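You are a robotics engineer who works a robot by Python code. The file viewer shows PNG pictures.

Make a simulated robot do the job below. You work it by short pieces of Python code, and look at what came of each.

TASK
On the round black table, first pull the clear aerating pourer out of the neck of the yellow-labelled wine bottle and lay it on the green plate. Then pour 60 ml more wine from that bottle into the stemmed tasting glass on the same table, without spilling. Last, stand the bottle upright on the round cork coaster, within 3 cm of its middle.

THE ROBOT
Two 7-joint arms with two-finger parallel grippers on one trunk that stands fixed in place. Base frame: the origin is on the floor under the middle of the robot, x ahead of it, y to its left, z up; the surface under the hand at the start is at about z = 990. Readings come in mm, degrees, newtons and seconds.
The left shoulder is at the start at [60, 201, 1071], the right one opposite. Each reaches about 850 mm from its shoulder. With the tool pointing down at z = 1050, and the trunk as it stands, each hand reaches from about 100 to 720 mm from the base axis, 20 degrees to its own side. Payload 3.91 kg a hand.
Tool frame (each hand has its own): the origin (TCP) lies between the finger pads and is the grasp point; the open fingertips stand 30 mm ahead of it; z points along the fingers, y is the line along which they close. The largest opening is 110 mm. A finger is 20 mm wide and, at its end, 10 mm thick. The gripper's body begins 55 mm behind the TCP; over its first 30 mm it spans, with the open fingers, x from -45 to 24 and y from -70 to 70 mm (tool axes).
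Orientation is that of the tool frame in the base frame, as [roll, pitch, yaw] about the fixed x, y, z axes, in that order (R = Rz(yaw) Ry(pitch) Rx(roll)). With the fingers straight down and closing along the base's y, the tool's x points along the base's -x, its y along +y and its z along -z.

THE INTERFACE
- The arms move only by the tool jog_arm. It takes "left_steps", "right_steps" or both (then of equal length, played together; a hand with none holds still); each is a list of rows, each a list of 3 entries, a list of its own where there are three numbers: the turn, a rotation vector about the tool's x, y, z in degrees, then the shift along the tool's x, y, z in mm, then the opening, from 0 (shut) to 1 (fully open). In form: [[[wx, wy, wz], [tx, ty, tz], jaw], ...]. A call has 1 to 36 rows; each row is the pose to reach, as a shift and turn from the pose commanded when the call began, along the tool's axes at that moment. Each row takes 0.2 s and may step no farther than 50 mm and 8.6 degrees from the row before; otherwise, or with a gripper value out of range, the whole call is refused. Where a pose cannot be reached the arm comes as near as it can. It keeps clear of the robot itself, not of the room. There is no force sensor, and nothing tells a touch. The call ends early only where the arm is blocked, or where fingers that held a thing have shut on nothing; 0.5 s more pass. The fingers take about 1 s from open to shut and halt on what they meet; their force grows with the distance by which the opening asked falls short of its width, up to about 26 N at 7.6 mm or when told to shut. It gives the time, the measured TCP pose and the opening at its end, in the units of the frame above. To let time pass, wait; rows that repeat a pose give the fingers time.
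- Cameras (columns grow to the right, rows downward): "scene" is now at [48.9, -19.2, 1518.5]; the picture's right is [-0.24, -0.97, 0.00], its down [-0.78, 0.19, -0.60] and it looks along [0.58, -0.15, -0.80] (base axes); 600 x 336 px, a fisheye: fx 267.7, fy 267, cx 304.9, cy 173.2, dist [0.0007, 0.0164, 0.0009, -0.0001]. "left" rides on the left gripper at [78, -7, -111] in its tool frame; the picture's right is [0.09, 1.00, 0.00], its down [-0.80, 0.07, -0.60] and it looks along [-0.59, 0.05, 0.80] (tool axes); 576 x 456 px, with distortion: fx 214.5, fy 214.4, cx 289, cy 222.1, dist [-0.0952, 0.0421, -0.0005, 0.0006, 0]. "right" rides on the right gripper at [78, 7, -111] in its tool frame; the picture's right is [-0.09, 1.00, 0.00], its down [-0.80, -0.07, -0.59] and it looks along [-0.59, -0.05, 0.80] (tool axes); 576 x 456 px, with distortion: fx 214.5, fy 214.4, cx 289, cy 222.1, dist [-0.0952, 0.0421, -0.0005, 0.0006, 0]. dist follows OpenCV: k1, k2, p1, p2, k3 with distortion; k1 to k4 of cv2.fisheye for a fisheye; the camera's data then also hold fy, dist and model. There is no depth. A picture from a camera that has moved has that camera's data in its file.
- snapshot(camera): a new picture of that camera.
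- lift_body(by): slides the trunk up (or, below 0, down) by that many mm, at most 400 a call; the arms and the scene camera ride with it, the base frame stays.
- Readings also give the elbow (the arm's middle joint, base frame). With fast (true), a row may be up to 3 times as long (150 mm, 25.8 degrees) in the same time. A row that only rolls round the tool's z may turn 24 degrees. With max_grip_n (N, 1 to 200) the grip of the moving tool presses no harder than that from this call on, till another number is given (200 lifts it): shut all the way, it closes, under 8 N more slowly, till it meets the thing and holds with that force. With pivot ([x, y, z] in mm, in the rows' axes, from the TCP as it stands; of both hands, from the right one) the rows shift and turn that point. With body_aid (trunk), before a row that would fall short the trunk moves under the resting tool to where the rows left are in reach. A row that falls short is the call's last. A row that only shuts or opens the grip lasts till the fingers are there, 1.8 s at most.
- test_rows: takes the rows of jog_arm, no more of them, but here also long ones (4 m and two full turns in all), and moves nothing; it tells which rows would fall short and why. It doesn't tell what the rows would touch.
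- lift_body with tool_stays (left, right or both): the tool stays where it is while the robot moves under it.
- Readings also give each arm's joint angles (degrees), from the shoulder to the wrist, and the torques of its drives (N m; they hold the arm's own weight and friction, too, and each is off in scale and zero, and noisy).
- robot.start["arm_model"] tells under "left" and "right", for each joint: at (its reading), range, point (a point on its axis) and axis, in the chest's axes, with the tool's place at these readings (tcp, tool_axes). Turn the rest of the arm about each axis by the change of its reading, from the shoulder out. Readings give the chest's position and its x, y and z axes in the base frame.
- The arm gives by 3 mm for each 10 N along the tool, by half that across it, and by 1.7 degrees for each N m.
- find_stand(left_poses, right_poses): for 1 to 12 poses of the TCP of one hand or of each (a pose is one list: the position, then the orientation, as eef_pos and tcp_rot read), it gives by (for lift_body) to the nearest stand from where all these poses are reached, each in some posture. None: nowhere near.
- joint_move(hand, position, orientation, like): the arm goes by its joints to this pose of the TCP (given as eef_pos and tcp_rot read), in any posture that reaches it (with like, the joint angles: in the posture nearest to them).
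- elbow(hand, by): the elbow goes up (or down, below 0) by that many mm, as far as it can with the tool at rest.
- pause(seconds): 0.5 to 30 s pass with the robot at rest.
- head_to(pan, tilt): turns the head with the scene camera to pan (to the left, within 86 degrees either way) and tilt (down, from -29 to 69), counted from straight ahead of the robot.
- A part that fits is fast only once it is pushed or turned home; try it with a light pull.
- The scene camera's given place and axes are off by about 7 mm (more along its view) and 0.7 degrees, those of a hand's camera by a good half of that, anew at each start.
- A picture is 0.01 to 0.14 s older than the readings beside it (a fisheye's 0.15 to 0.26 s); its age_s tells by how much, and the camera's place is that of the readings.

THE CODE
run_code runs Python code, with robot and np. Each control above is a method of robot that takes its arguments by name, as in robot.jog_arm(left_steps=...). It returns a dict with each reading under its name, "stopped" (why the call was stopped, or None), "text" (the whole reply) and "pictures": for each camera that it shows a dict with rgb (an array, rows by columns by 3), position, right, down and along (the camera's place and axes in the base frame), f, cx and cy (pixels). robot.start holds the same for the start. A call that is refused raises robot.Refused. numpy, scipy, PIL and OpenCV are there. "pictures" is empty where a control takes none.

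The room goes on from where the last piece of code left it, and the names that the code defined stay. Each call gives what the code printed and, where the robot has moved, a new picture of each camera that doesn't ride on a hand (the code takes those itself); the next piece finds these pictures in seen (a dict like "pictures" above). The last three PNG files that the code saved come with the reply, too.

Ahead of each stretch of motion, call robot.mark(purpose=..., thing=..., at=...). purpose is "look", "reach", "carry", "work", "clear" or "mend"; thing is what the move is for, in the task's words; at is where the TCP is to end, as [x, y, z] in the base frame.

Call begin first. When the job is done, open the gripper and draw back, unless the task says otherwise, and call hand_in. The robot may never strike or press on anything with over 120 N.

Request:
begin()

```text
The code runs in /workdir/runs/start0.
time_s: 0.0
left_eef_pos: [420.1, 202.2, 1213.9]
left_tcp_rot: [179.9, -0.1, -179.9]
left_width: 109.8
left_joint angles: [-18.4, 11.2, 0.1, 79.4, -19.1, 95.6, 17.6]
left_joint torques: [-2.63, -7.69, 2.0, -4.54, 0.01, -0.08, -0.01]
left_elbow: [123.6, 296.0, 1386.4]
right_eef_pos: [420.1, -201.0, 1212.7]
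right_tcp_rot: [180.0, -0.2, -180.0]
right_width: 110.1
right_joint angles: [-6.4, 11.5, 14.9, 79.4, -21.7, 96.5, 20.1]
right_joint torques: [-3.26, -9.14, 2.53, -5.4, 0.08, -0.02, 0.0]
right_elbow: [125.7, -307.0, 1385.5]
trunk travel left (down, up): [-515.0, 75.0]
chest position: [1.9, -0.6, 1069.8]
chest axes: [[1.0, 0.0, -0.0015], [0.0, 1.0, 0.0], [0.0015, 0.0, 1.0]]
head pan, tilt: [-14.0, 53.1]
at 0 s; pictures: scene
```

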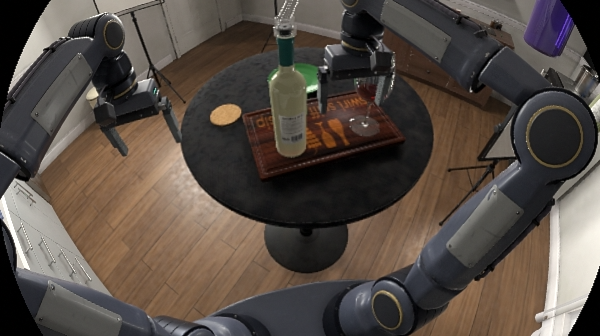

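```python
import cv2, json
from PIL import Image
print(robot.start.keys())
print(robot.start['arm_model'])
def save(p,name,s=2,crop=None):
    im=p['rgb']
    if crop: im=im[crop[1]:crop[3],crop[0]:crop[2]]
    Image.fromarray(im).resize((int(im.shape[1]*s),int(im.shape[0]*s)),Image.LANCZOS).save(name)
P={}
for c in ['scene','left','right']:
    r=robot.snapshot(camera=c)
    P[c]=r['pictures'][c]
    print(c,{k:v for k,v in P[c].items() if k!='rgb'})
save(P['scene'],'s.png',4,(160,0,450,240))
save(P['left'],'l.png'); save(P['right'],'r.png')
```

```text
dict_keys(['stopped', 'text', 'time_s', 'left_eef_pos', 'left_tcp_rot', 'left_width', 'left_joint angles', 'left_joint torques', 'left_elbow', 'right_eef_pos', 'right_tcp_rot', 'right_width', 'right_joint angles', 'right_joint torques', 'right_elbow', 'trunk travel left (down, up)', 'chest position', 'chest axes', 'head pan, tilt', 'pictures', 'arm_model'])
{'left': {'at': [-18.37, 11.24, 0.12, 79.42, -19.1, 95.59, 17.65], 'range': [[-129.0, 129.0], [-84.0, 118.0], [-147.0, 147.0], [2.0, 152.0], [-164.0, 164.0], [-115.0, 115.0], [-172.0, 172.0]], 'point': [[58.6, 146.2, -150.9], [58.4, 201.4, 0.3], [77.0, 229.7, 95.9], [120.5, 295.6, 318.9], [215.1, 265.5, 328.9], [416.3, 201.4, 349.9], [416.5, 201.4, 279.9]], 'axis': [[-0.0014, 0.3429, 0.9394], [0.3157, 0.8915, -0.325], [-0.1837, -0.2786, -0.9427], [0.3176, 0.8907, -0.3251], [-0.9482, 0.3019, -0.0993], [0.3033, 0.9529, 0.0006], [-0.0021, 0.0001, 1.0]], 'slides': [False, False, False, False, False, False, False], 'tcp': [416.7, 201.4, 144.9], 'tool_axes': [[-1.0, 0.0001, -0.0021], [0.0001, 1.0, -0.0001], [0.0021, -0.0001, -1.0]]}, 'right': {'at': [-6.42, 11.49, 14.88, 79.42, -21.7, 96.54, 20.07], 'range': [[-129.0, 129.0], [-84.0, 118.0], [-147.0, 147.0], [2.0, 152.0],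 [-164.0, 164.0], [-115.0, 115.0], [-172.0, 172.0]], 'point': [[58.6, -146.2, -150.9], [58.4, -201.4, 0.3], [78.3, -233.3, 94.5], [124.9, -307.9, 314.1], [218.0, -273.9, 325.7], [416.0, -201.6, 350.3], [416.1, -201.6, 280.3]], 'axis': [[0.0014, 0.3429, -0.9394], [-0.1123, 0.9335, 0.3406], [0.1966, -0.3151, 0.9285], [-0.3587, 0.8582, 0.3672], [0.9331, 0.3405, 0.1157], [-0.3428, 0.9394, -0.0001], [0.0018, 0.0005, -1.0]], 'slides': [False, False, False, False, False, False, False], 'tcp': [416.4, -201.5, 145.3], 'tool_axes': [[-1.0, 0.0004, -0.0018], [0.0004, 1.0, 0.0005], [0.0018, 0.0005, -1.0]]}}
scene {'position': array([  48.9,  -19.2, 1518.5]), 'right': array([-2.422e-01, -9.702e-01,  3.000e-04]), 'down': array([-0.7765,  0.1936, -0.5996]), 'along': array([ 0.5817, -0.1455, -0.8003]), 'f': 267.7, 'cx': 304.9, 'cy': 173.2, 'fy': 267.0, 'dist': array([ 0.0007,  0.0164,  0.0009, -0.0001]), 'model': 'fisheye', 'age_s': 0.196}
left {'position': array([ 343.2,  193.3, 1327.2]), 'right': array([-8.88e-02,  9.96e-01,  8.00e-04]), 'down': array([0.801 , 0.071 , 0.5943]), 'along': array([ 0.5919,  0.0533, -0.8042]), 'f': 214.5, 'cx': 289.0, 'cy': 222.1, 'fy': 214.4, 'dist': array([-0.0952,  0.0421, -0.0005,  0.0006,  0.    ]), 'model': 'radial', 'age_s': 0.048}
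right {'position': array([ 342.7, -195.1, 1325.5]), 'right': array([8.680e-02, 9.962e-01, 8.000e-04]), 'down': array([ 0.8024, -0.0703,  0.5927]), 'along': array([ 0.5905, -0.0508, -0.8054]), 'f': 214.5, 'cx': 289.0, 'cy': 222.1, 'fy': 214.4, 'dist': array([-0.0952,  0.0421, -0.0005,  0.0006,  0.    ]), 'model': 'radial', 'age_s': 0.056}
at 0 s; pictures: s.png, l.png, r.png
```

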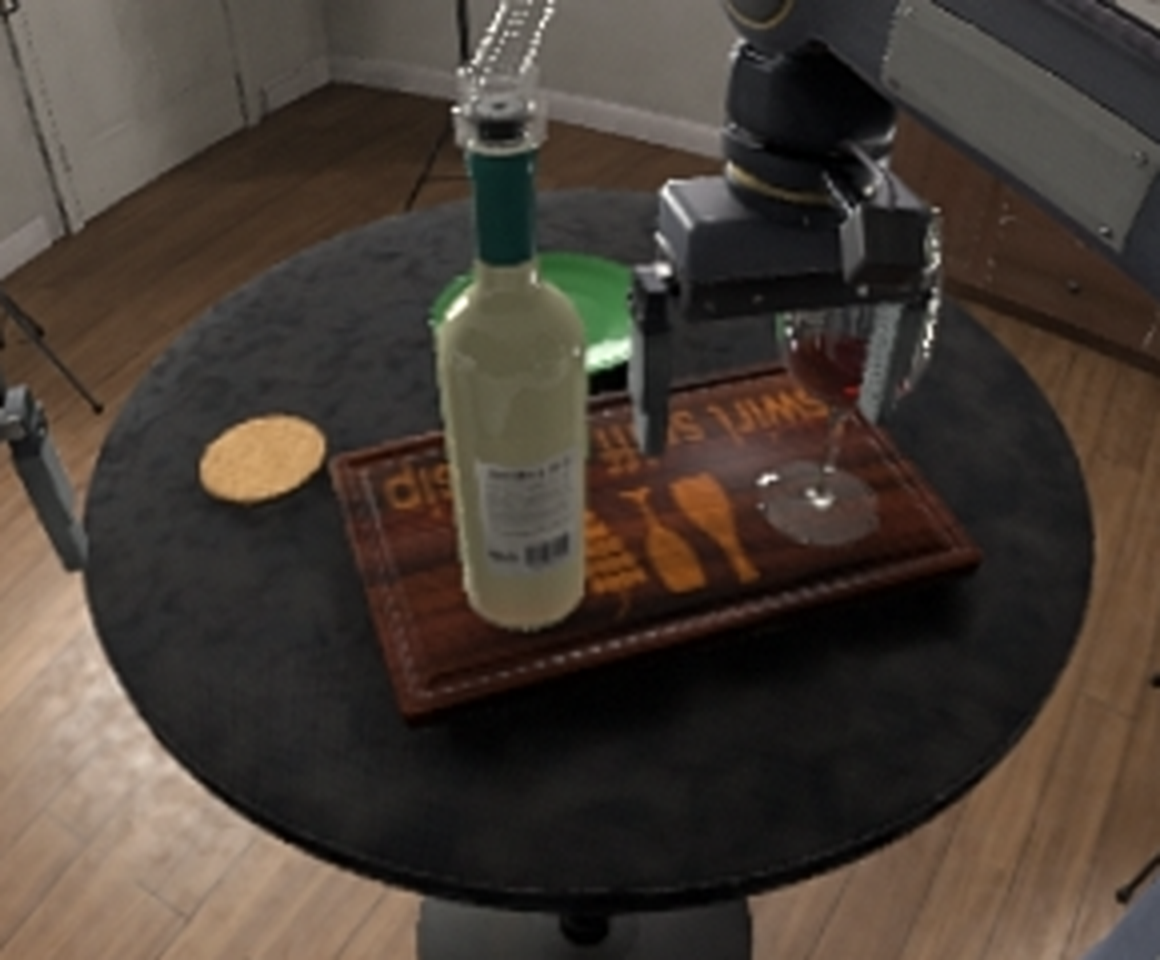

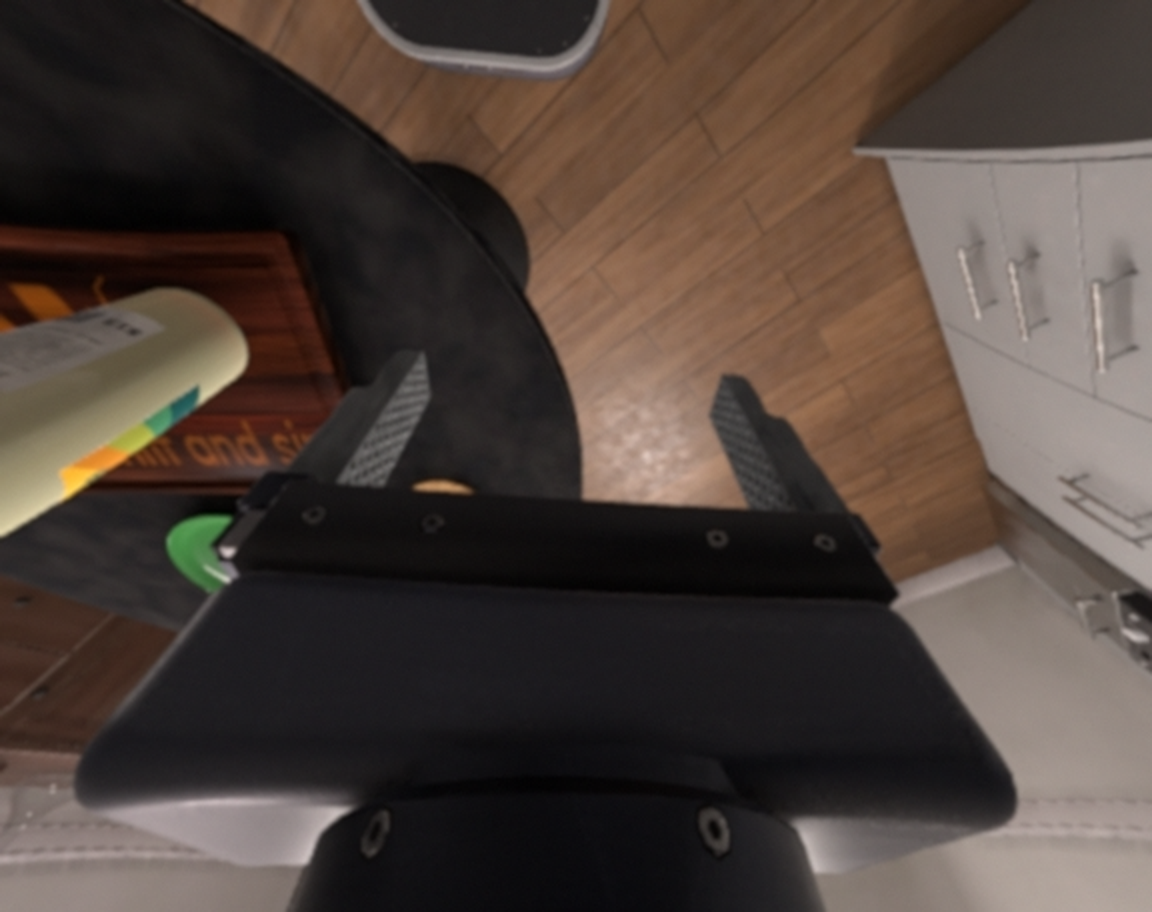

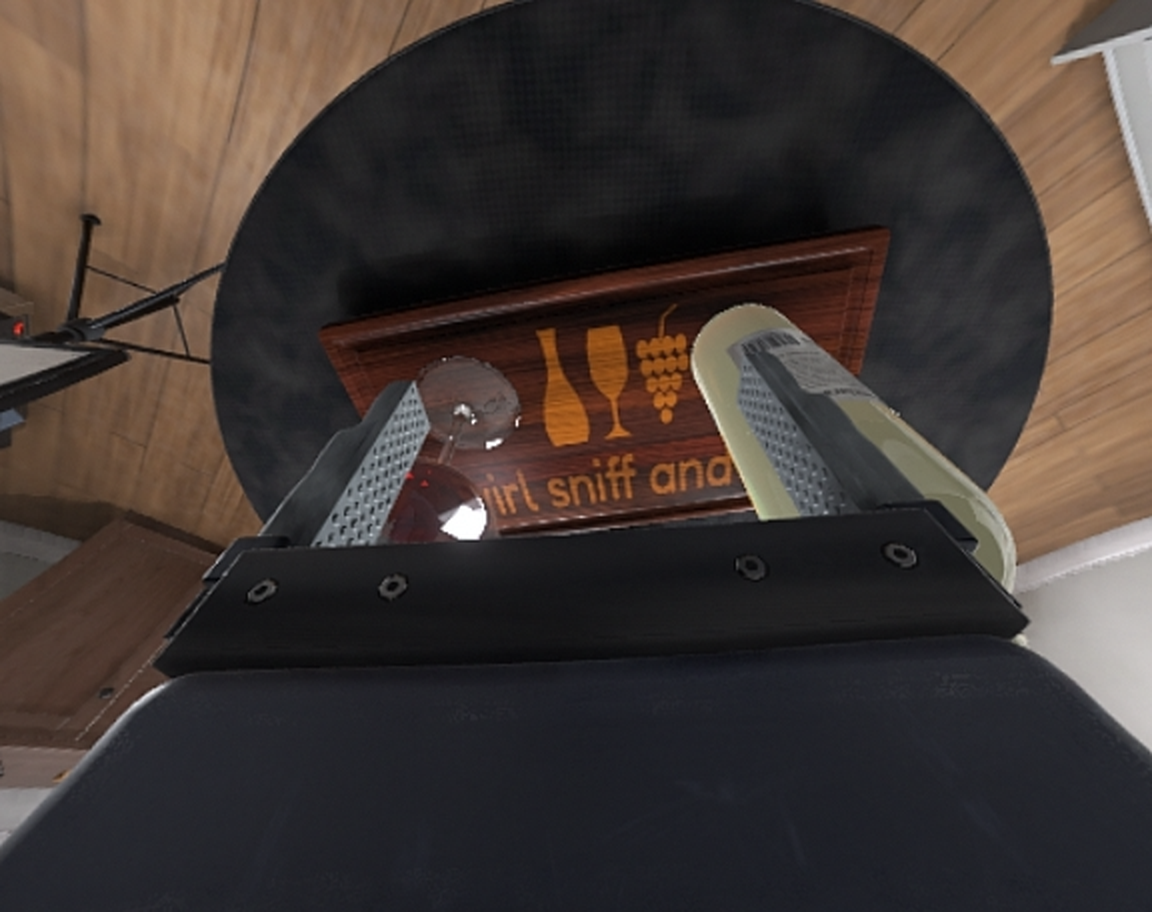

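```python
from scipy.spatial.transform import Rotation as Rot
from scipy.optimize import least_squares
def K(p): return np.array([[p['f'],0,p['cx']],[0,p['fy'],p['cy']],[0,0,1.]])
def Rc(p): 
    M=np.array([p['right'],p['down'],p['along']]).T
    u,s,vt=np.linalg.svd(M); return u@vt
def ray(p,uv):
    uv=np.array(uv,float).reshape(-1,1,2)
    if p['model']=='fisheye': n=cv2.fisheye.undistortPoints(uv,K(p),np.array(p['dist']))
    else: n=cv2.undistortPointsIter(uv,K(p),np.array(p['dist']),None,None,(3,100,1e-9))
    n=n.reshape(-1,2); d=np.c_[n,np.ones(len(n))]@Rc(p).T
    d/=np.linalg.norm(d,axis=1)[:,None]
    return d[0] if len(d)==1 else d
def proj(p,X):
    X=np.array(X,float).reshape(-1,3); Xc=(X-p['position'])@Rc(p)
    if p['model']=='fisheye': u,_=cv2.fisheye.projectPoints(Xc.reshape(-1,1,3),np.zeros(3),np.zeros(3),K(p),np.array(p['dist']))
    else: u,_=cv2.projectPoints(Xc.reshape(-1,1,3),np.zeros(3),np.zeros(3),K(p),np.array(p['dist']))
    u=u.reshape(-1,2); return u[0] if len(u)==1 else u
def onz(p,uv,z):
    d=ray(p,uv); 
    if d.ndim==1: return p['position']+d*(z-p['position'][2])/d[2]
    return p['position']+d*((z-p['position'][2])/d[:,2])[:,None]
def tri(obs):
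    A=np.zeros((3,3));b=np.zeros(3)
    for p,uv in obs:
        d=ray(p,uv);M=np.eye(3)-np.outer(d,d);A+=M;b+=M@p['position']
    X=np.linalg.solve(A,b)
    return X,[np.round(proj(p,X)-uv,1) for p,uv in obs]
np.set_printoptions(precision=2,suppress=True)
S0,L0,R0=P['scene'],P['left'],P['right']
s=lambda x,y:(160+x/4-0.375,y/4-0.375)
h=lambda x,y:(x/2-.25,y/2-.25)
print('board near-left',tri([(S0,s(404,712)),(R0,h(888,228)),(L0,h(286,232))]))
print('board near-right',tri([(S0,s(980,552)),(R0,h(319,328))]))
print('stem base',tri([(S0,s(820,497)),(R0,h(464,410))]))
print('print glass',tri([(S0,s(637,494)),(R0,h(617,435))]))
print('coaster',onz(S0,s(263,459),975),onz(S0,s(263,459),990))
robot.mark(purpose='look',thing='clear aerating pourer',at=[420,-201,1213])
r=robot.head_to(pan=-12,tilt=36)
S1=robot.snapshot(camera='scene')['pictures']['scene']
print({k:v for k,v in S1.items() if k!='rgb'})
save(S1,'s.png',4,(180,20,460,280))
```

```text
board near-left (array([ 408.  ,   -0.6 , 1030.21]), [array([-2.4,  3.3]), array([-2.1,  3.9]), array([-5.6,  0.7])])
board near-right (array([ 425.14, -369.47, 1066.44]), [array([ 0.1, -0. ]), array([ 0.3, -0. ])])
stem base (array([ 500.58, -292.15, 1057.81]), [array([0.5, 0.1]), array([0.8, 0.3])])
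print glass (array([ 542.6 , -180.8 , 1044.55]), [array([0.2, 0.2]), array([0.3, 0.4])])
coaster [735.55  72.6  975.  ] [716.6   70.07 990.  ]
{'position': array([  64.4,  -19.7, 1544.4]), 'right': array([-0.21, -0.98,  0.  ]), 'down': array([-0.58,  0.12, -0.81]), 'along': array([ 0.79, -0.17, -0.59]), 'f': 267.7, 'cx': 304.9, 'cy': 173.2, 'fy': 267.0, 'dist': array([ 0.  ,  0.02,  0.  , -0.  ]), 'model': 'fisheye', 'age_s': 0.192}
at 1 s; pictures: scene, s.png
```

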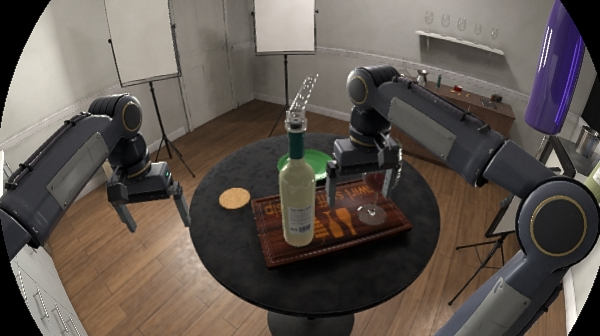

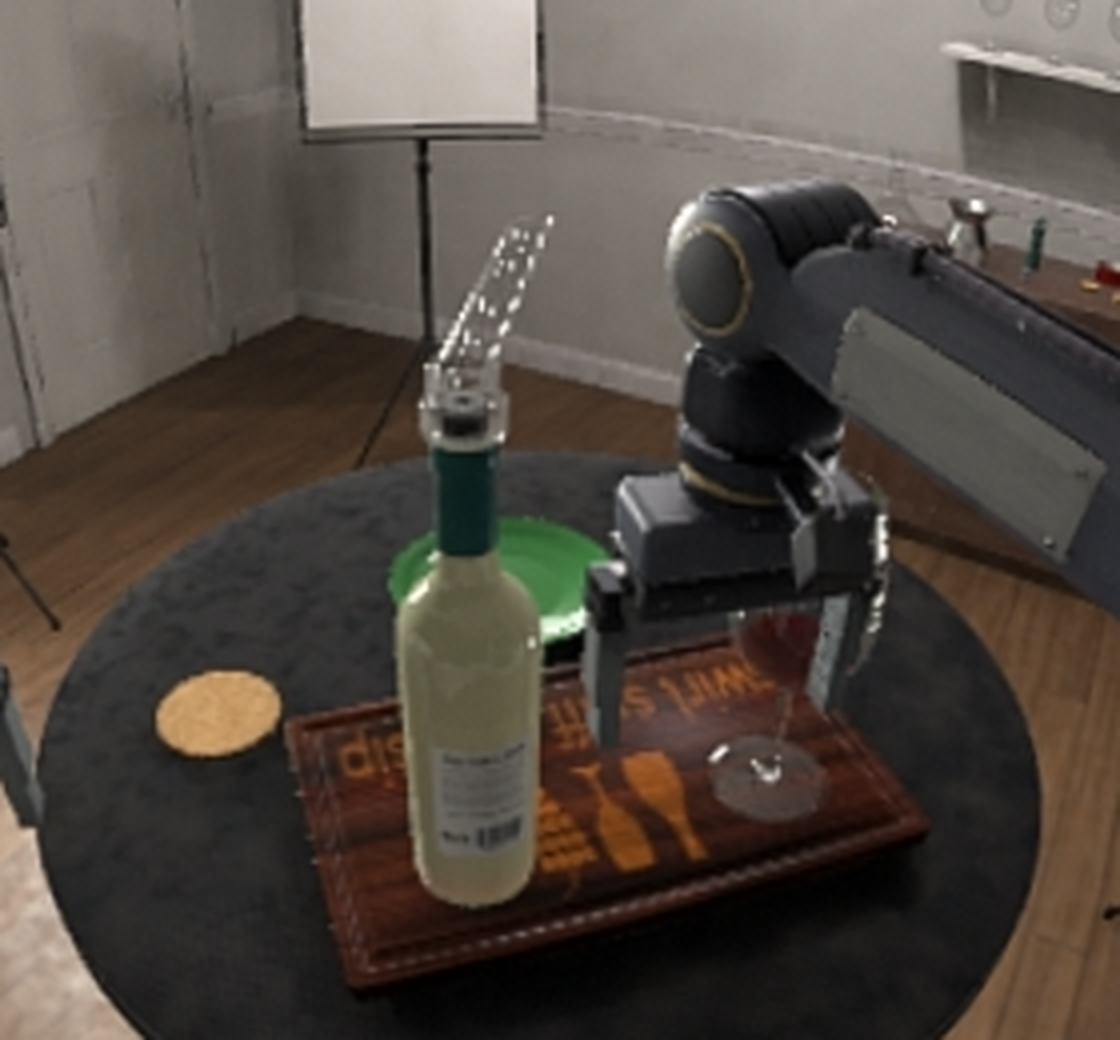

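```python
from PIL import ImageDraw
def zoom(p,name,crop,s=6,step=10,gamma=1.0,pts=None,lines=None):
    im=p['rgb'][crop[1]:crop[3],crop[0]:crop[2]]
    im=(255*(im/255.)**gamma).astype(np.uint8)
    I=Image.fromarray(im).resize((int(im.shape[1]*s),int(im.shape[0]*s)),Image.BICUBIC)
    d=ImageDraw.Draw(I)
    f=lambda u,v:((u-crop[0]+.5)*s,(v-crop[1]+.5)*s)
    for u in range(-(-crop[0]//step)*step,crop[2],step):
        x,_=f(u,0); d.line([x,0,x,8],fill=(255,255,0)); d.text((x+2,8),str(u),fill=(255,255,0))
        for v in range(-(-crop[1]//step)*step,crop[3],step):
            x,y=f(u,v); d.point([(x,y),(x+1,y),(x-1,y),(x,y+1),(x,y-1)],fill=(0,255,255))
    for v in range(-(-crop[1]//step)*step,crop[3],step):
        _,y=f(0,v); d.line([0,y,8,y],fill=(255,255,0)); d.text((10,y-5),str(v),fill=(255,255,0))
    if pts is not None:
        for u,v in np.array(pts).reshape(-1,2):
            x,y=f(u,v); d.ellipse([x-1,y-1,x+1,y+1],fill=(255,0,255))
    I.save(name)
zoom(S0,'a.png',(230,80,420,190),7,gamma=.7)
zoom(R0,'b.png',(150,100,460,280),4.5,20,gamma=.7)
zoom(L0,'c.png',(0,90,250,300),5,20,gamma=.7)
```

```text
at 1 s; pictures: a.png, b.png, c.png
```

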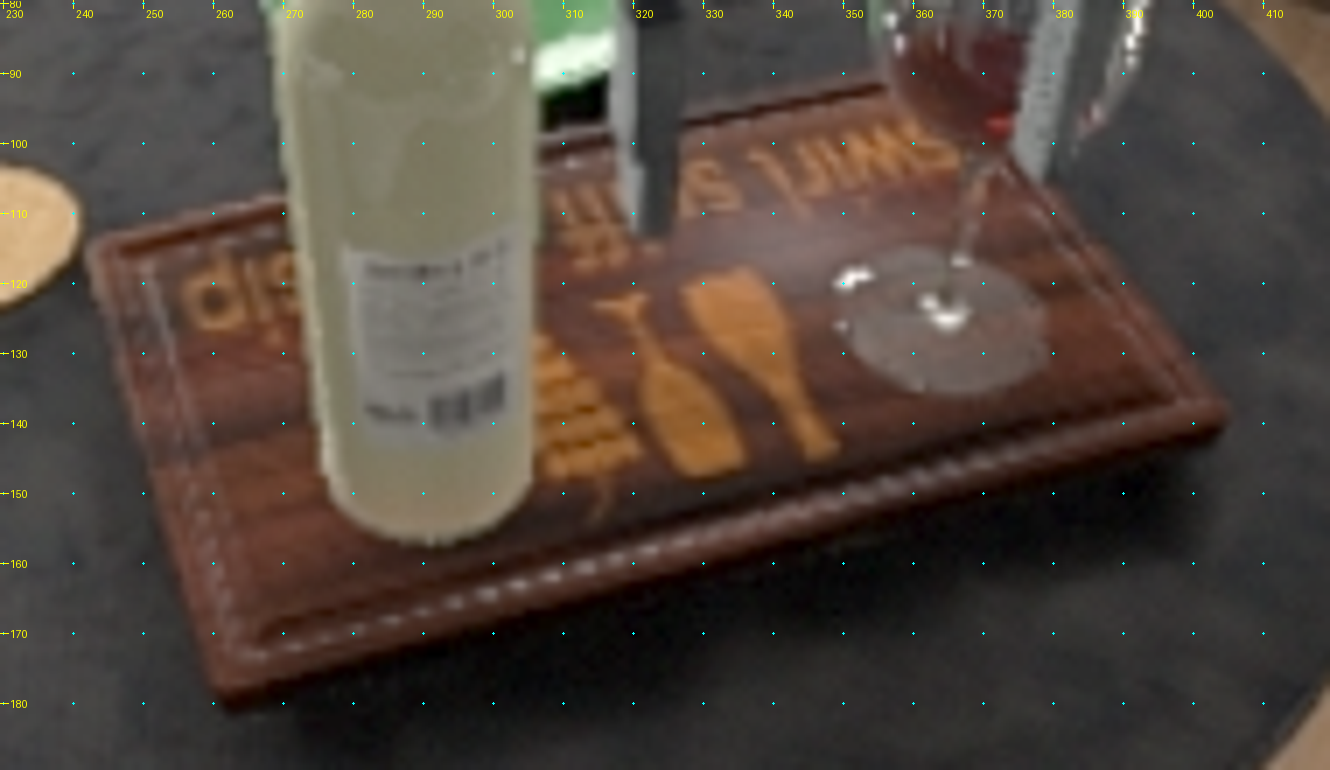

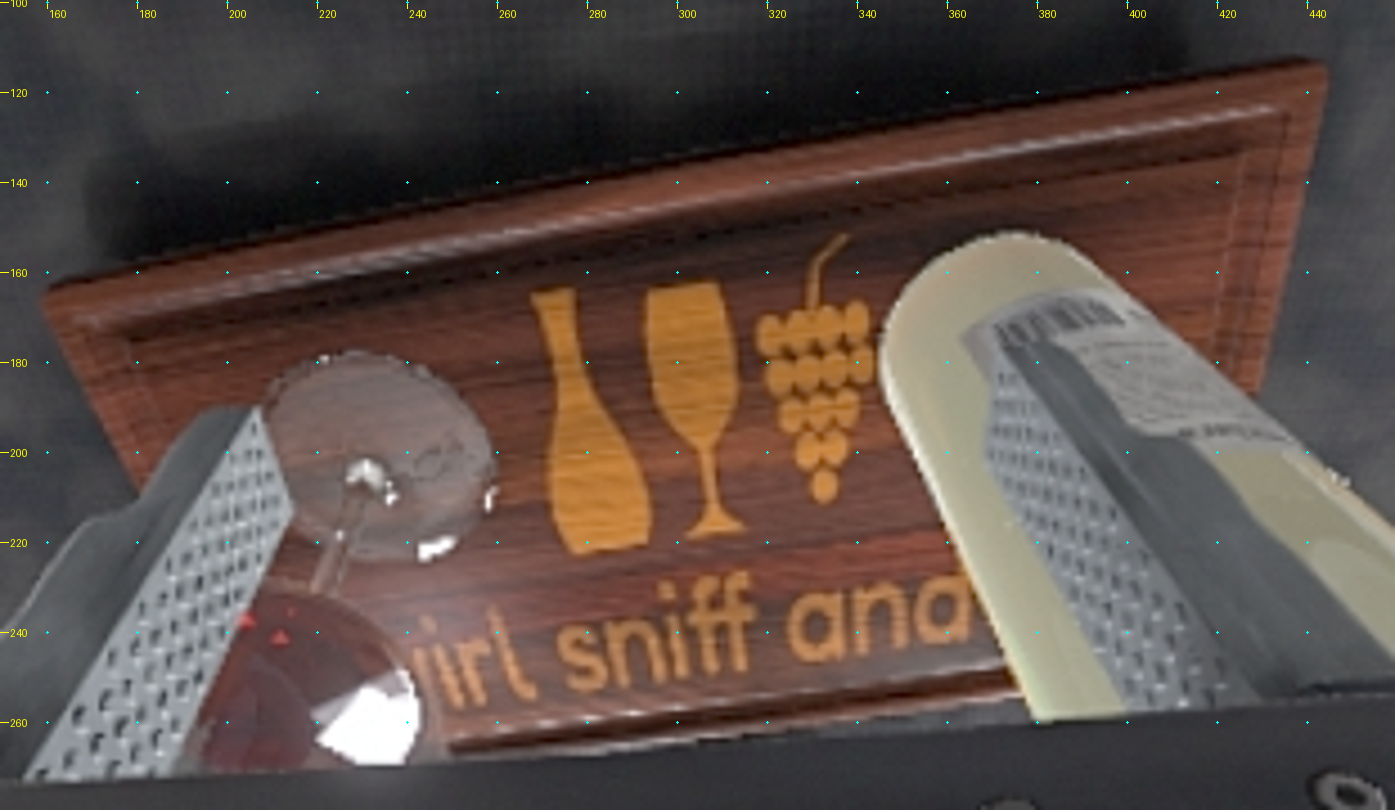

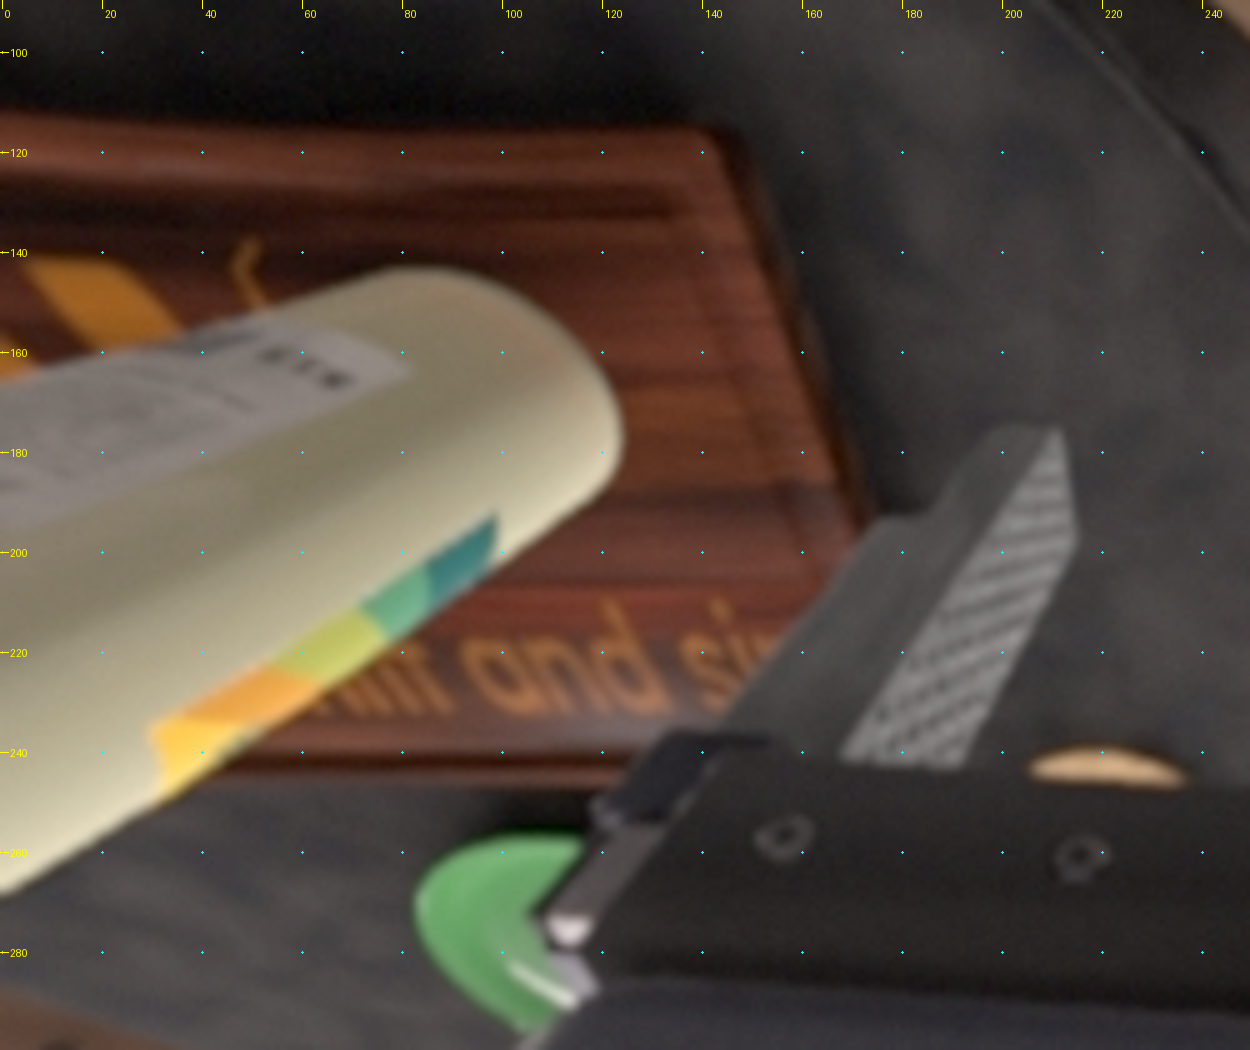

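```python
def pose(r,hand):
    return np.array(r[hand+'_eef_pos'],float),Rot.from_euler('xyz',r[hand+'_tcp_rot'],degrees=True).as_matrix()
st=robot.start
tips=np.array([[x,y,30] for y in (-55,55) for x in (10,-10)],float)
for hand,p in (('left',L0),('right',R0)):
    t,R=pose(st,hand); print(hand,proj(p,t+tips@R.T)); print('scene',proj(S0,t+tips@R.T), proj(S1,t+tips@R.T))
zoom(S0,'a.png',(90,30,450,240),4,20,gamma=.7)
zoom(R0,'b.png',(90,0,540,320),3,20,gamma=.7)
zoom(L0,'c.png',(0,0,450,320),3,20,gamma=.7)
```

```text
left [[217.06 173.8 ]
 [219.74 197.76]
 [366.17 185.85]
 [358.89 208.24]]
scene [[170.72 147.62]
 [171.65 140.18]
 [121.54 159.7 ]
 [123.42 152.23]] [[179.47 232.92]
 [180.76 225.34]
 [129.59 237.37]
 [131.97 230.02]]
right [[215.35 186.79]
 [222.4  209.16]
 [364.86 174.81]
 [361.89 198.74]]
scene [[375.98 110.92]
 [371.95 104.83]
 [323.69 118.43]
 [320.7  111.88]] [[383.06 204.56]
 [379.12 198.29]
 [331.64 213.48]
 [328.8  206.57]]
at 1 s; pictures: a.png, b.png, c.png
```

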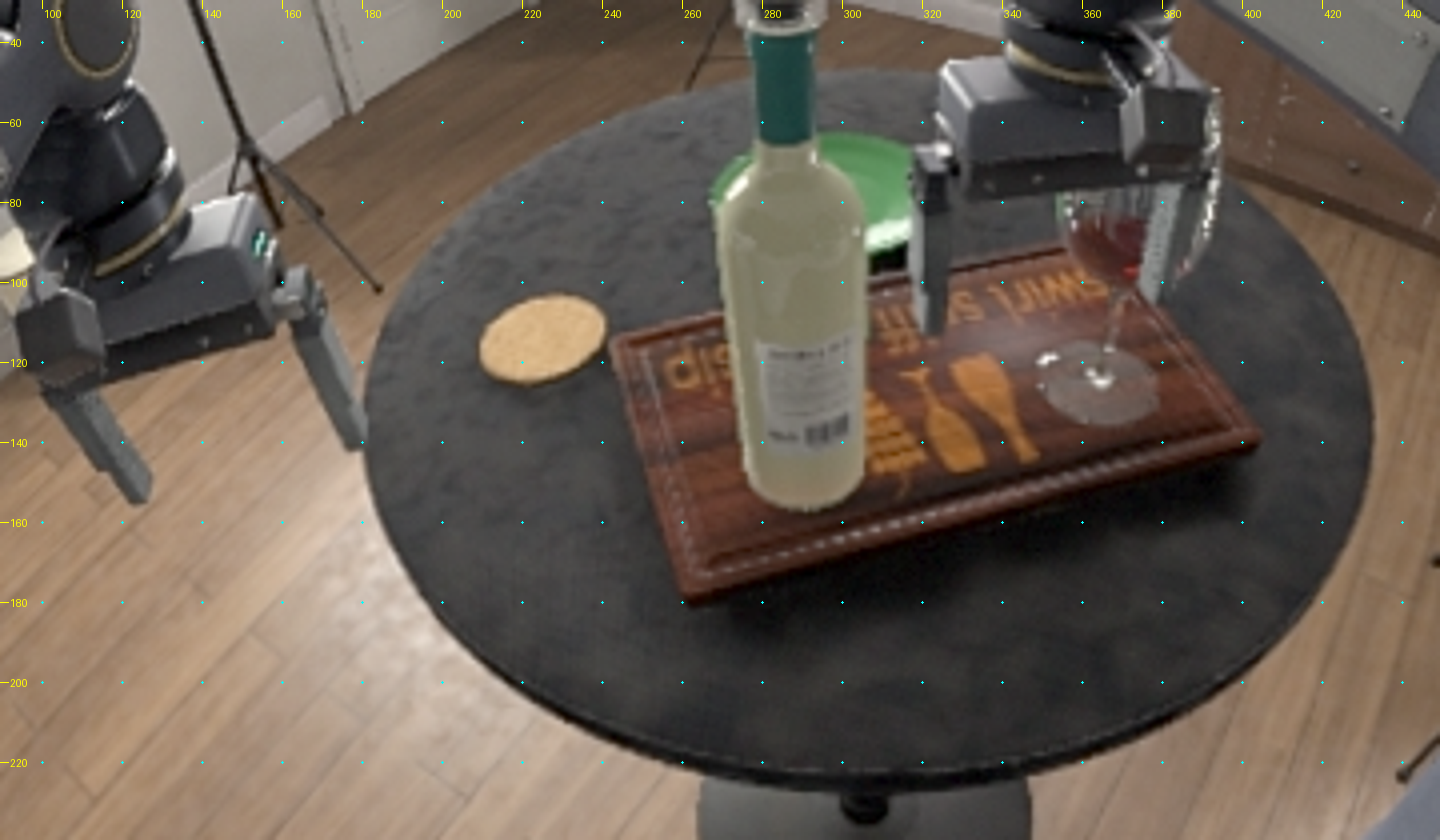

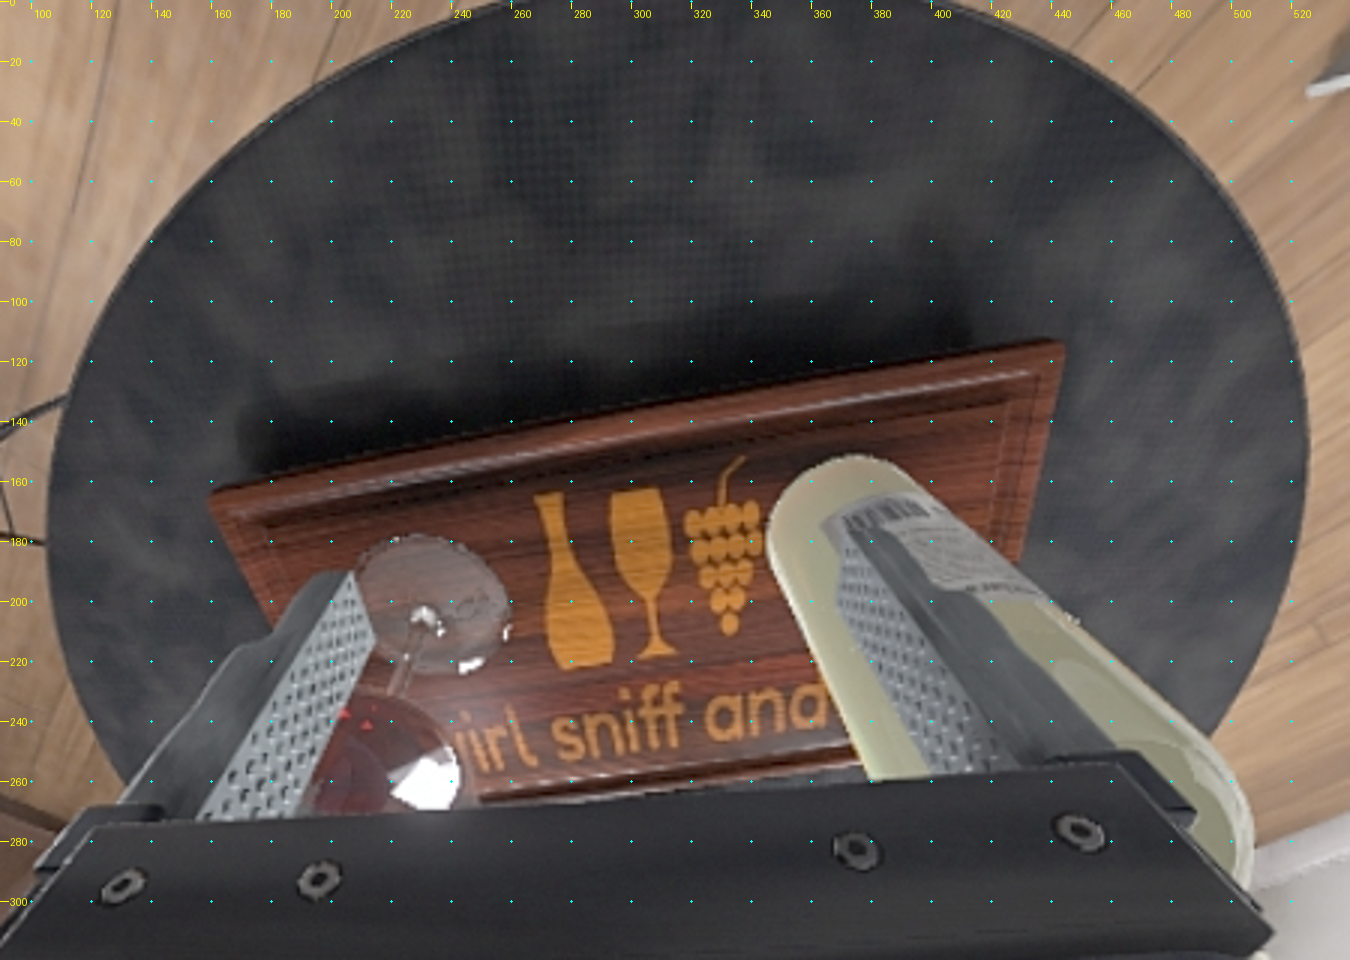

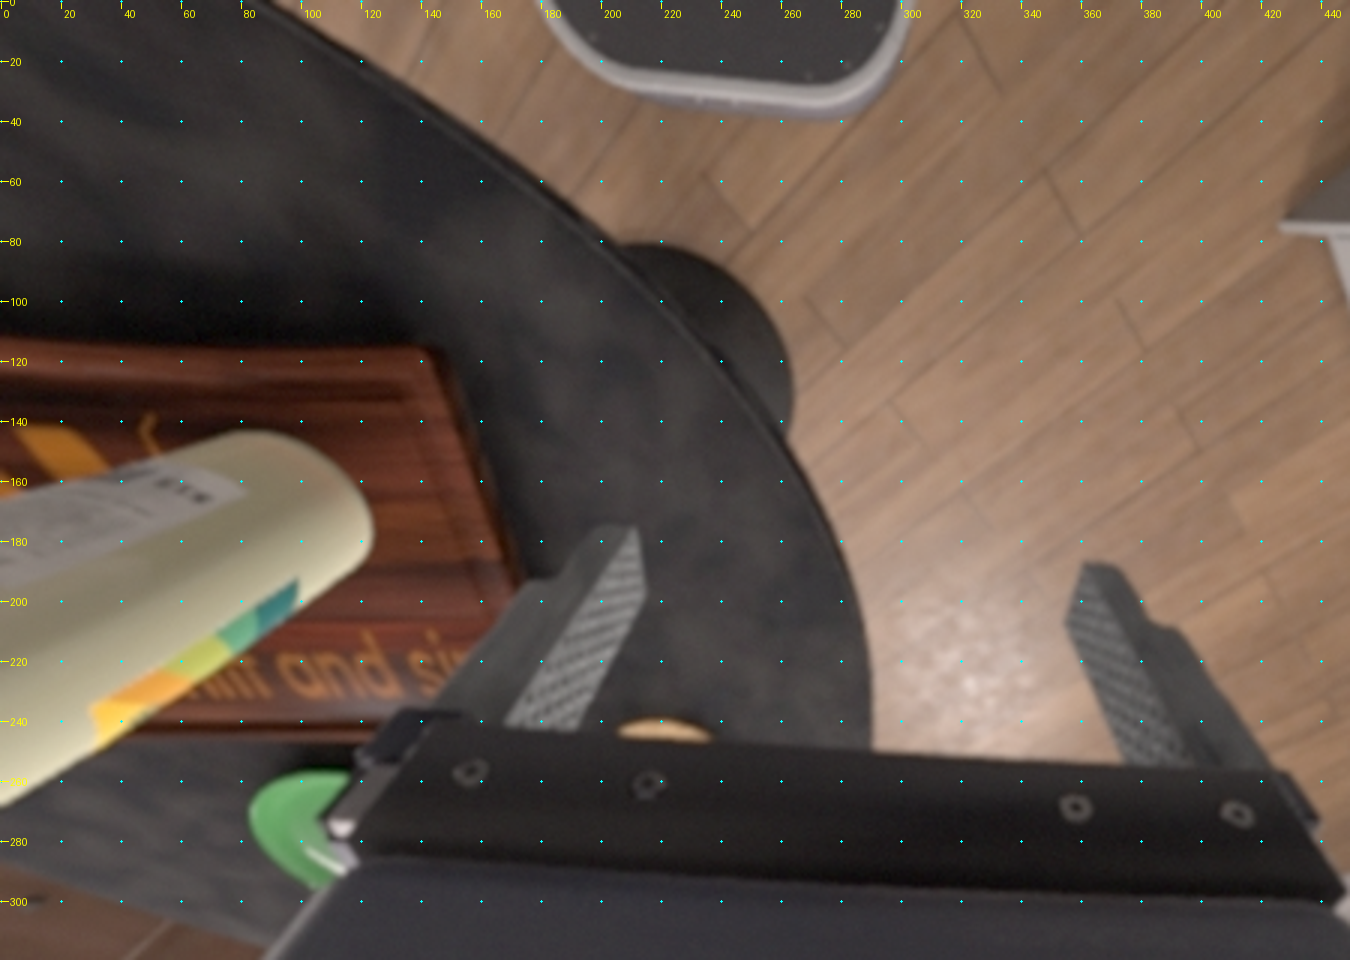

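```python
from scipy.ndimage import map_coordinates, gaussian_filter1d
S0['cam']='scene';S1['cam']='scene';L0['cam']='left';R0['cam']='right'
CAL={'scene':np.zeros(6),'left':np.zeros(6),'right':np.zeros(6)}
def cor(p,c=None):
    c=CAL[p['cam']] if c is None else c
    q=dict(p); M=Rc(p); q['position']=p['position']+M@c[:3]; M2=M@Rot.from_rotvec(c[3:],degrees=True).as_matrix()
    q['right'],q['down'],q['along']=M2.T; return q
def edge(p,uv,n,w=4,chan=None,sign=0):
    im=p['rgb'].astype(float); g=im.mean(2) if chan is None else im@np.array(chan,float)
    n=np.array(n,float);n/=np.linalg.norm(n); ts=np.arange(-w,w+.01,.1); tt=np.array([-n[1],n[0]])
    v=sum(map_coordinates(g,[uv[1]+ts*n[1]+k*tt[1],uv[0]+ts*n[0]+k*tt[0]],order=1,mode='nearest') for k in(-1,0,1))/3
    d=gaussian_filter1d(v,6,order=1); d=np.abs(d) if sign==0 else d*sign
    i=np.argmax(d); return np.array(uv)+ts[i]*n
rim=[]
for uv in [(180,140),(186,110),(200,88),(230,65),(255,53),(188,170),(200,188),(432,140),(430,115),(415,92),(425,165),(410,187)]:
    rim.append((S0,edge(S0,uv,np.array(uv)-(306,135),sign=1)))
for uv in [(105,170),(112,130),(130,92),(160,55),(200,25),(240,6),(420,5),(460,30),(495,68),(518,110),(526,150),(520,190),(503,230),(110,220),(122,248)]:
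    rim.append((R0,edge(R0,uv,np.array(uv)-(315,165),sign=1)))
for uv in [(100,6),(140,32),(180,62),(270,160),(283,195),(290,235)]:
    rim.append((L0,edge(L0,uv,np.array(uv)-(20,240),sign=1)))
bp=[[(S0,(261,178.5)),(R0,(444,113.5)),(L0,(141,115.5))],
[(S0,(405,137.8)),(R0,(159.3,164.5))],
[(S0,(314.5,153.3)),(R0,(337.5,152)),(L0,(50.5,137.5))],
[(S0,(336.2,146)),(R0,(293.5,163.3)),(L0,(4,141))],
[(S0,(327,147.7)),(R0,(309.3,162.2)),(L0,(23,142))],
[(S0,(349.5,144)),(R0,(267.3,164.3))],[(S0,(344.7,145.3)),(R0,(277.3,163.5))],
[(S0,(337,117.6)),(R0,(276.5,222.7))],[(S0,(327,120)),(R0,(293.5,220.5))],
[(S0,(322.5,121.5)),(R0,(302,219))],[(S0,(314.3,123)),(R0,(315.5,216.7))],
[(S0,(268.3,128)),(L0,(143.3,211))]]
known=[]
tl,Rl=pose(st,'left');tr,Rr=pose(st,'right')
for X,uv in zip(tl+tips@Rl.T,[(211,175),(215,198),(361,187.5),(354.5,209)]): known.append((L0,X,uv,1))
for X,uv in zip(tr+tips@Rr.T,[(207,190),(215,212),(371.5,176),(368.5,201)]): known.append((R0,X,uv,1))
known+=[(S0,(tl+tips@Rl.T)[0],(175.3,141.7),1.5),(S0,(tl+tips@Rl.T)[2],(126,155),1.5),(S0,(tr+tips@Rr.T)[0],(378.5,105.7),1.5),(S0,(tr+tips@Rr.T)[2],(325.3,113),1.5)]
def resid(x):
    C={'scene':x[:6],'left':x[6:12],'right':x[12:18]}; zb,zt,cx,cy,rad=x[18:23]; pts=x[23:].reshape(-1,2)
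    res=[x[:6]/[5,5,10,.6,.6,.6],x[6:12]/[3,3,8,.4,.4,.4],x[12:18]/[3,3,8,.4,.4,.4]]
    cc={id(p):cor(p,C[p['cam']]) for p in (S0,L0,R0)}
    for o,xy in zip(bp,pts):
        for p,uv in o: res.append((proj(cc[id(p)],[*xy,zb])-uv)/.6)
    for p,X,uv,sg in known: res.append((proj(cc[id(p)],X)-uv)/sg)
    for p,uv in rim:
        X=onz(cc[id(p)],uv,zt-(8 if p is L0 else 3)); res.append([(np.hypot(X[0]-cx,X[1]-cy)-rad)/2.5])
    return np.concatenate(res)
x0=np.r_[np.zeros(18),1040,990,600,-150,350,np.ravel([onz(S0,o[0][1],1040)[:2] for o in bp])]
sol=least_squares(resid,x0,loss='soft_l1')
print(sol.x[:18].reshape(3,6),sol.x[18:23],sol.x[23:].reshape(-1,2),sol.cost)
print(np.sqrt(np.diag(np.linalg.inv(sol.jac.T@sol.jac)))[:23])
print(sol.fun)
CAL={'scene':sol.x[:6],'left':sol.x[6:12],'right':sol.x[12:18]}
zoom(S1,'a.png',(265,65,335,175),10,10,gamma=.8)
zoom(S1,'b.png',(210,140,420,270),6,10,gamma=.8)
```

```text
[[-2.06 11.76 -7.07 -0.21 -0.37  0.47]
 [ 3.51 -0.55  0.22  0.08  0.1   0.07]
 [-0.28 -2.74 14.67  0.28  0.34  0.07]] [1018.78  981.57  684.67 -177.32  409.86] [[ 407.73    1.81]
 [ 442.54 -391.36]
 [ 448.58 -135.73]
 [ 461.09 -196.84]
 [ 459.77 -174.88]
 [ 458.14 -234.04]
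 [ 458.01 -219.91]
 [ 561.71 -233.6 ]
 [ 559.56 -204.27]
 [ 557.47 -190.02]
 [ 555.31 -167.06]
 [ 567.13  -42.48]] 21.005663011249545
[2.9  2.67 2.56 0.23 0.24 0.25 0.88 1.04 1.18 0.33 0.24 0.19 0.86 1.05
 0.96 0.34 0.27 0.23 1.87 3.12 3.94 2.44 3.34]
[-0.41  2.35 -0.71 -0.34 -0.61  0.78  1.17 -0.18  0.03  0.2   0.25  0.17
 -0.09 -0.91  1.83  0.7   0.85  0.18  0.09 -0.24  0.8   0.18 -0.7   0.08
 -0.11  1.05 -0.08  0.31 -1.1   0.97 -0.68  0.12  0.08 -0.02 -0.69 -0.42
  0.35  1.32 -0.31 -0.88  1.15 -0.01 -0.29 -0.41  0.6   0.06  0.59 -0.
  0.28  0.06  0.03 -0.5   0.04 -0.19 -0.44  0.53 -0.27  0.17  0.01  0.09
  0.    0.04 -0.32 -0.22 -0.17 -0.16  0.32  0.43  0.16  0.26  0.86  1.
  0.33  0.35  0.74 -0.08 -0.22  0.84  0.21 -0.79 -0.25  0.11 -0.01 -1.62
  0.21  0.82  0.12 -0.84 -0.68  0.37 -0.18  0.16  0.1  -0.31 -1.03 -0.73
  0.22 -0.59 -2.46  1.5   0.41 -1.2  -0.24 -0.69  0.69 -0.49 -0.22  0.13
 -0.45  1.13  0.15  0.05 -0.06 -0.18 -0.24 -0.29 -0.26 -0.27 -0.84  0.01
  0.42  0.27  0.59  0.44  0.63 -0.33  0.14  0.5   0.83  0.3  -0.97]
at 1 s; pictures: a.png, b.png
```

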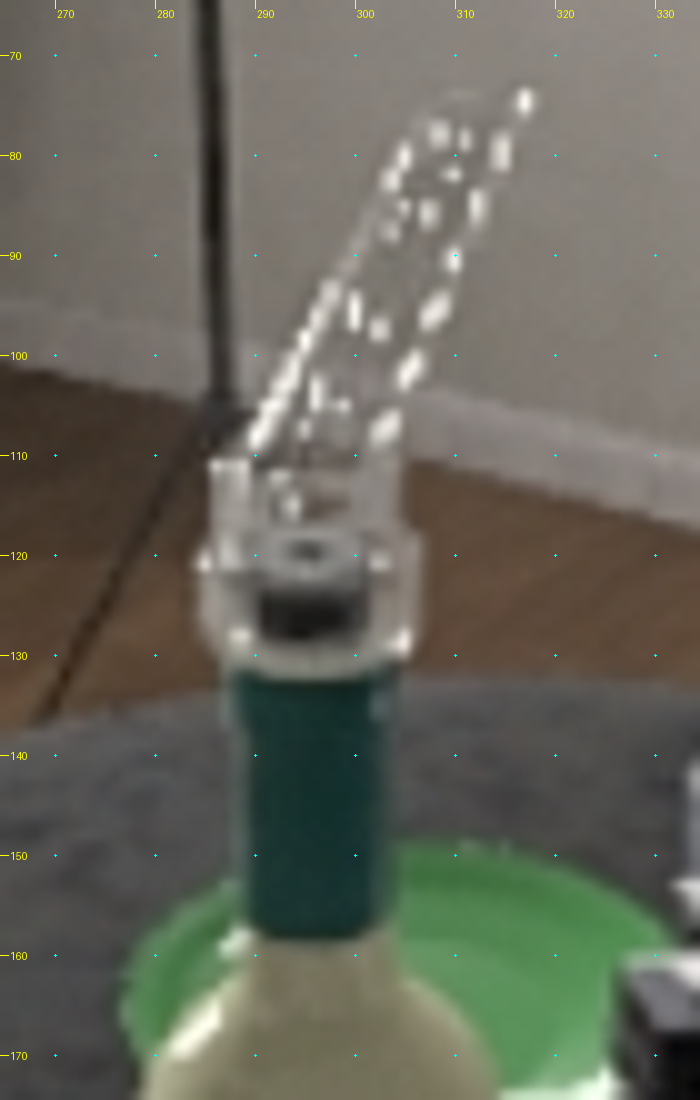

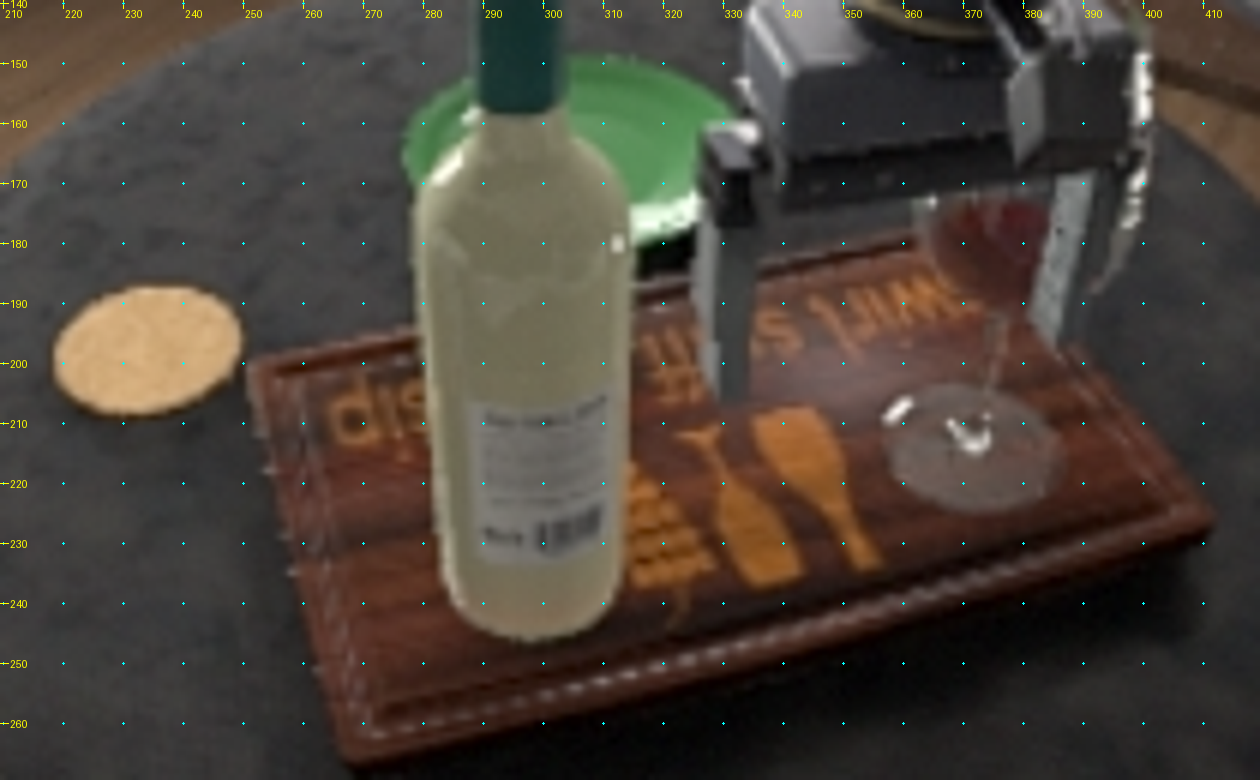

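```python
def axdist(p,uv,c):
    "distance of ray from vertical axis at c, and z of closest approach"
    d=ray(p,uv);o=p['position'];t=((c[0]-o[0])*d[0]+(c[1]-o[1])*d[1])/(d[0]**2+d[1]**2);X=o+t*d
    return np.hypot(X[0]-c[0],X[1]-c[1])*np.sign(d[0]*(X[1]-c[1])-d[1]*(X[0]-c[0])),X[2]
s0,s1,l0,r0=[cor(p) for p in (S0,S1,L0,R0)]
obs=[(s1,(278.7,190),(1,0)),(s1,(281.7,225),(1,0)),(s1,(315,190),(1,0)),(s1,(314,212),(1,0)),(s0,(271.5,112),(1,0)),(s0,(274.5,138),(1,0)),(s0,(306.3,105),(1,0)),
(r0,(352.5,200),(1,-.4)),(r0,(371,242),(1,-.4)),(r0,(410,176),(1,-1.2)),(r0,(450,210),(1,-1.2)),
(l0,(60,149),(.3,1)),(l0,(10,161),(.3,1)),(l0,(110,194),(.6,1)),(l0,(10,263),(.6,1))]
obs=[(p,edge(p,uv,n,2.5)) for p,uv,n in obs]
so=least_squares(lambda x:[abs(axdist(p,uv,x)[0])-x[2] for p,uv in obs],[480,-80,38]); print(so.x,so.fun)
B=so.x[:2]
for uv in [(288,131),(304,131),(289,157),(302.8,157),(284.3,121),(306.8,121),(285,128),(286,111),(304.5,111),(295,119.5),(317,74),(309,74),(278,180),(315,180),(290,162)]:
    print(uv,np.array(axdist(s1,uv,B)))
def circ(ob,z):
    X=np.array([onz(p,uv,z)[:2] for p,uv in ob]); so=least_squares(lambda x:np.hypot(*(X-x[:2]).T)-x[2],[*X.mean(0),40]); return so.x,so.fun
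print('foot',circ([(r0,(259.5,201)),(r0,(228,177.5)),(r0,(208.5,190)),(r0,(240,224)),(r0,(250,185))],1021))
print('foot',circ([(s1,(357,213)),(s1,(387,216)),(s1,(373,225)),(s1,(369,203.5))],1021))
for z in (985,990,995): print('coaster',circ([(s1,(218.3,199)),(s1,(250,196)),(s1,(237,187)),(s1,(232,208.7)),(l0,(218,239.3)),(l0,(206,243.5)),(l0,(236,245.5))],z))
for z in (995,1005,1015): print('plate',circ([(s1,(276.3,165)),(s1,(308,148.5)),(s1,(330,156)),(s1,(316,180.5)),(s1,(285,154.5)),(l0,(82.5,270)),(l0,(108,255.5)),(l0,(103,295.5))],z))
```

```text
[487.79 -86.28  38.41] [-0.18  0.75 -0.04  0.17 -0.45 -0.09  1.26 -0.92 -0.25 -0.16 -0.01 -0.36
 -0.09 -0.47  0.84]
(288, 131) [  12.36 1312.88]
(304, 131) [ -17.14 1311.9 ]
(289, 157) [  12.91 1255.6 ]
(302.8, 157) [ -14.11 1254.5 ]
(284.3, 121) [  18.19 1333.8 ]
(306.8, 121) [ -22.44 1332.46]
(285, 128) [  17.59 1319.5 ]
(286, 111) [  14.28 1353.27]
(304.5, 111) [ -18.49 1352.21]
(295, 119.5) [  -1.2  1335.68]
(317, 74) [ -40.01 1421.01]
(309, 74) [ -26.72 1420.67]
(278, 180) [  38.21 1201.99]
(315, 180) [ -38.65 1198.49]
(290, 162) [  11.44 1243.66]
foot (array([ 514.54, -296.45,   42.31]), array([-0.47,  0.53, -0.47,  0.32,  0.08]))
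foot (array([ 515.74, -298.26,   42.4 ]), array([ 0.,  0., -0., -0.]))
coaster (array([709.92,  80.49,  53.93]), array([-0.36, -3.04,  1.57, -4.17,  4.69,  1.66, -0.34]))
coaster (array([704.45,  80.41,  53.24]), array([-0.98, -2.01,  1.45, -3.6 ,  4.24,  0.37,  0.53]))
coaster (array([698.97,  80.32,  52.57]), array([-1.6 , -1.02,  1.32, -3.03,  3.83, -0.92,  1.42]))
plate (array([ 829.52, -179.09,  106.74]), array([ 0.27,  3.85, -0.96, -5.74, -2.19,  1.07,  5.82, -2.13]))
plate (array([ 815.37, -172.88,  103.14]), array([-1.26,  6.24,  3.69, -3.43, -2.53, -2.7 ,  6.35, -6.36]))
plate (array([ 801.13, -166.79,   99.6 ]), array([ -2.7 ,   8.7 ,   8.19,  -1.19,  -2.73,  -6.59,   6.99, -10.66]))
at 1 s; pictures: none, as the robot has not moved
```

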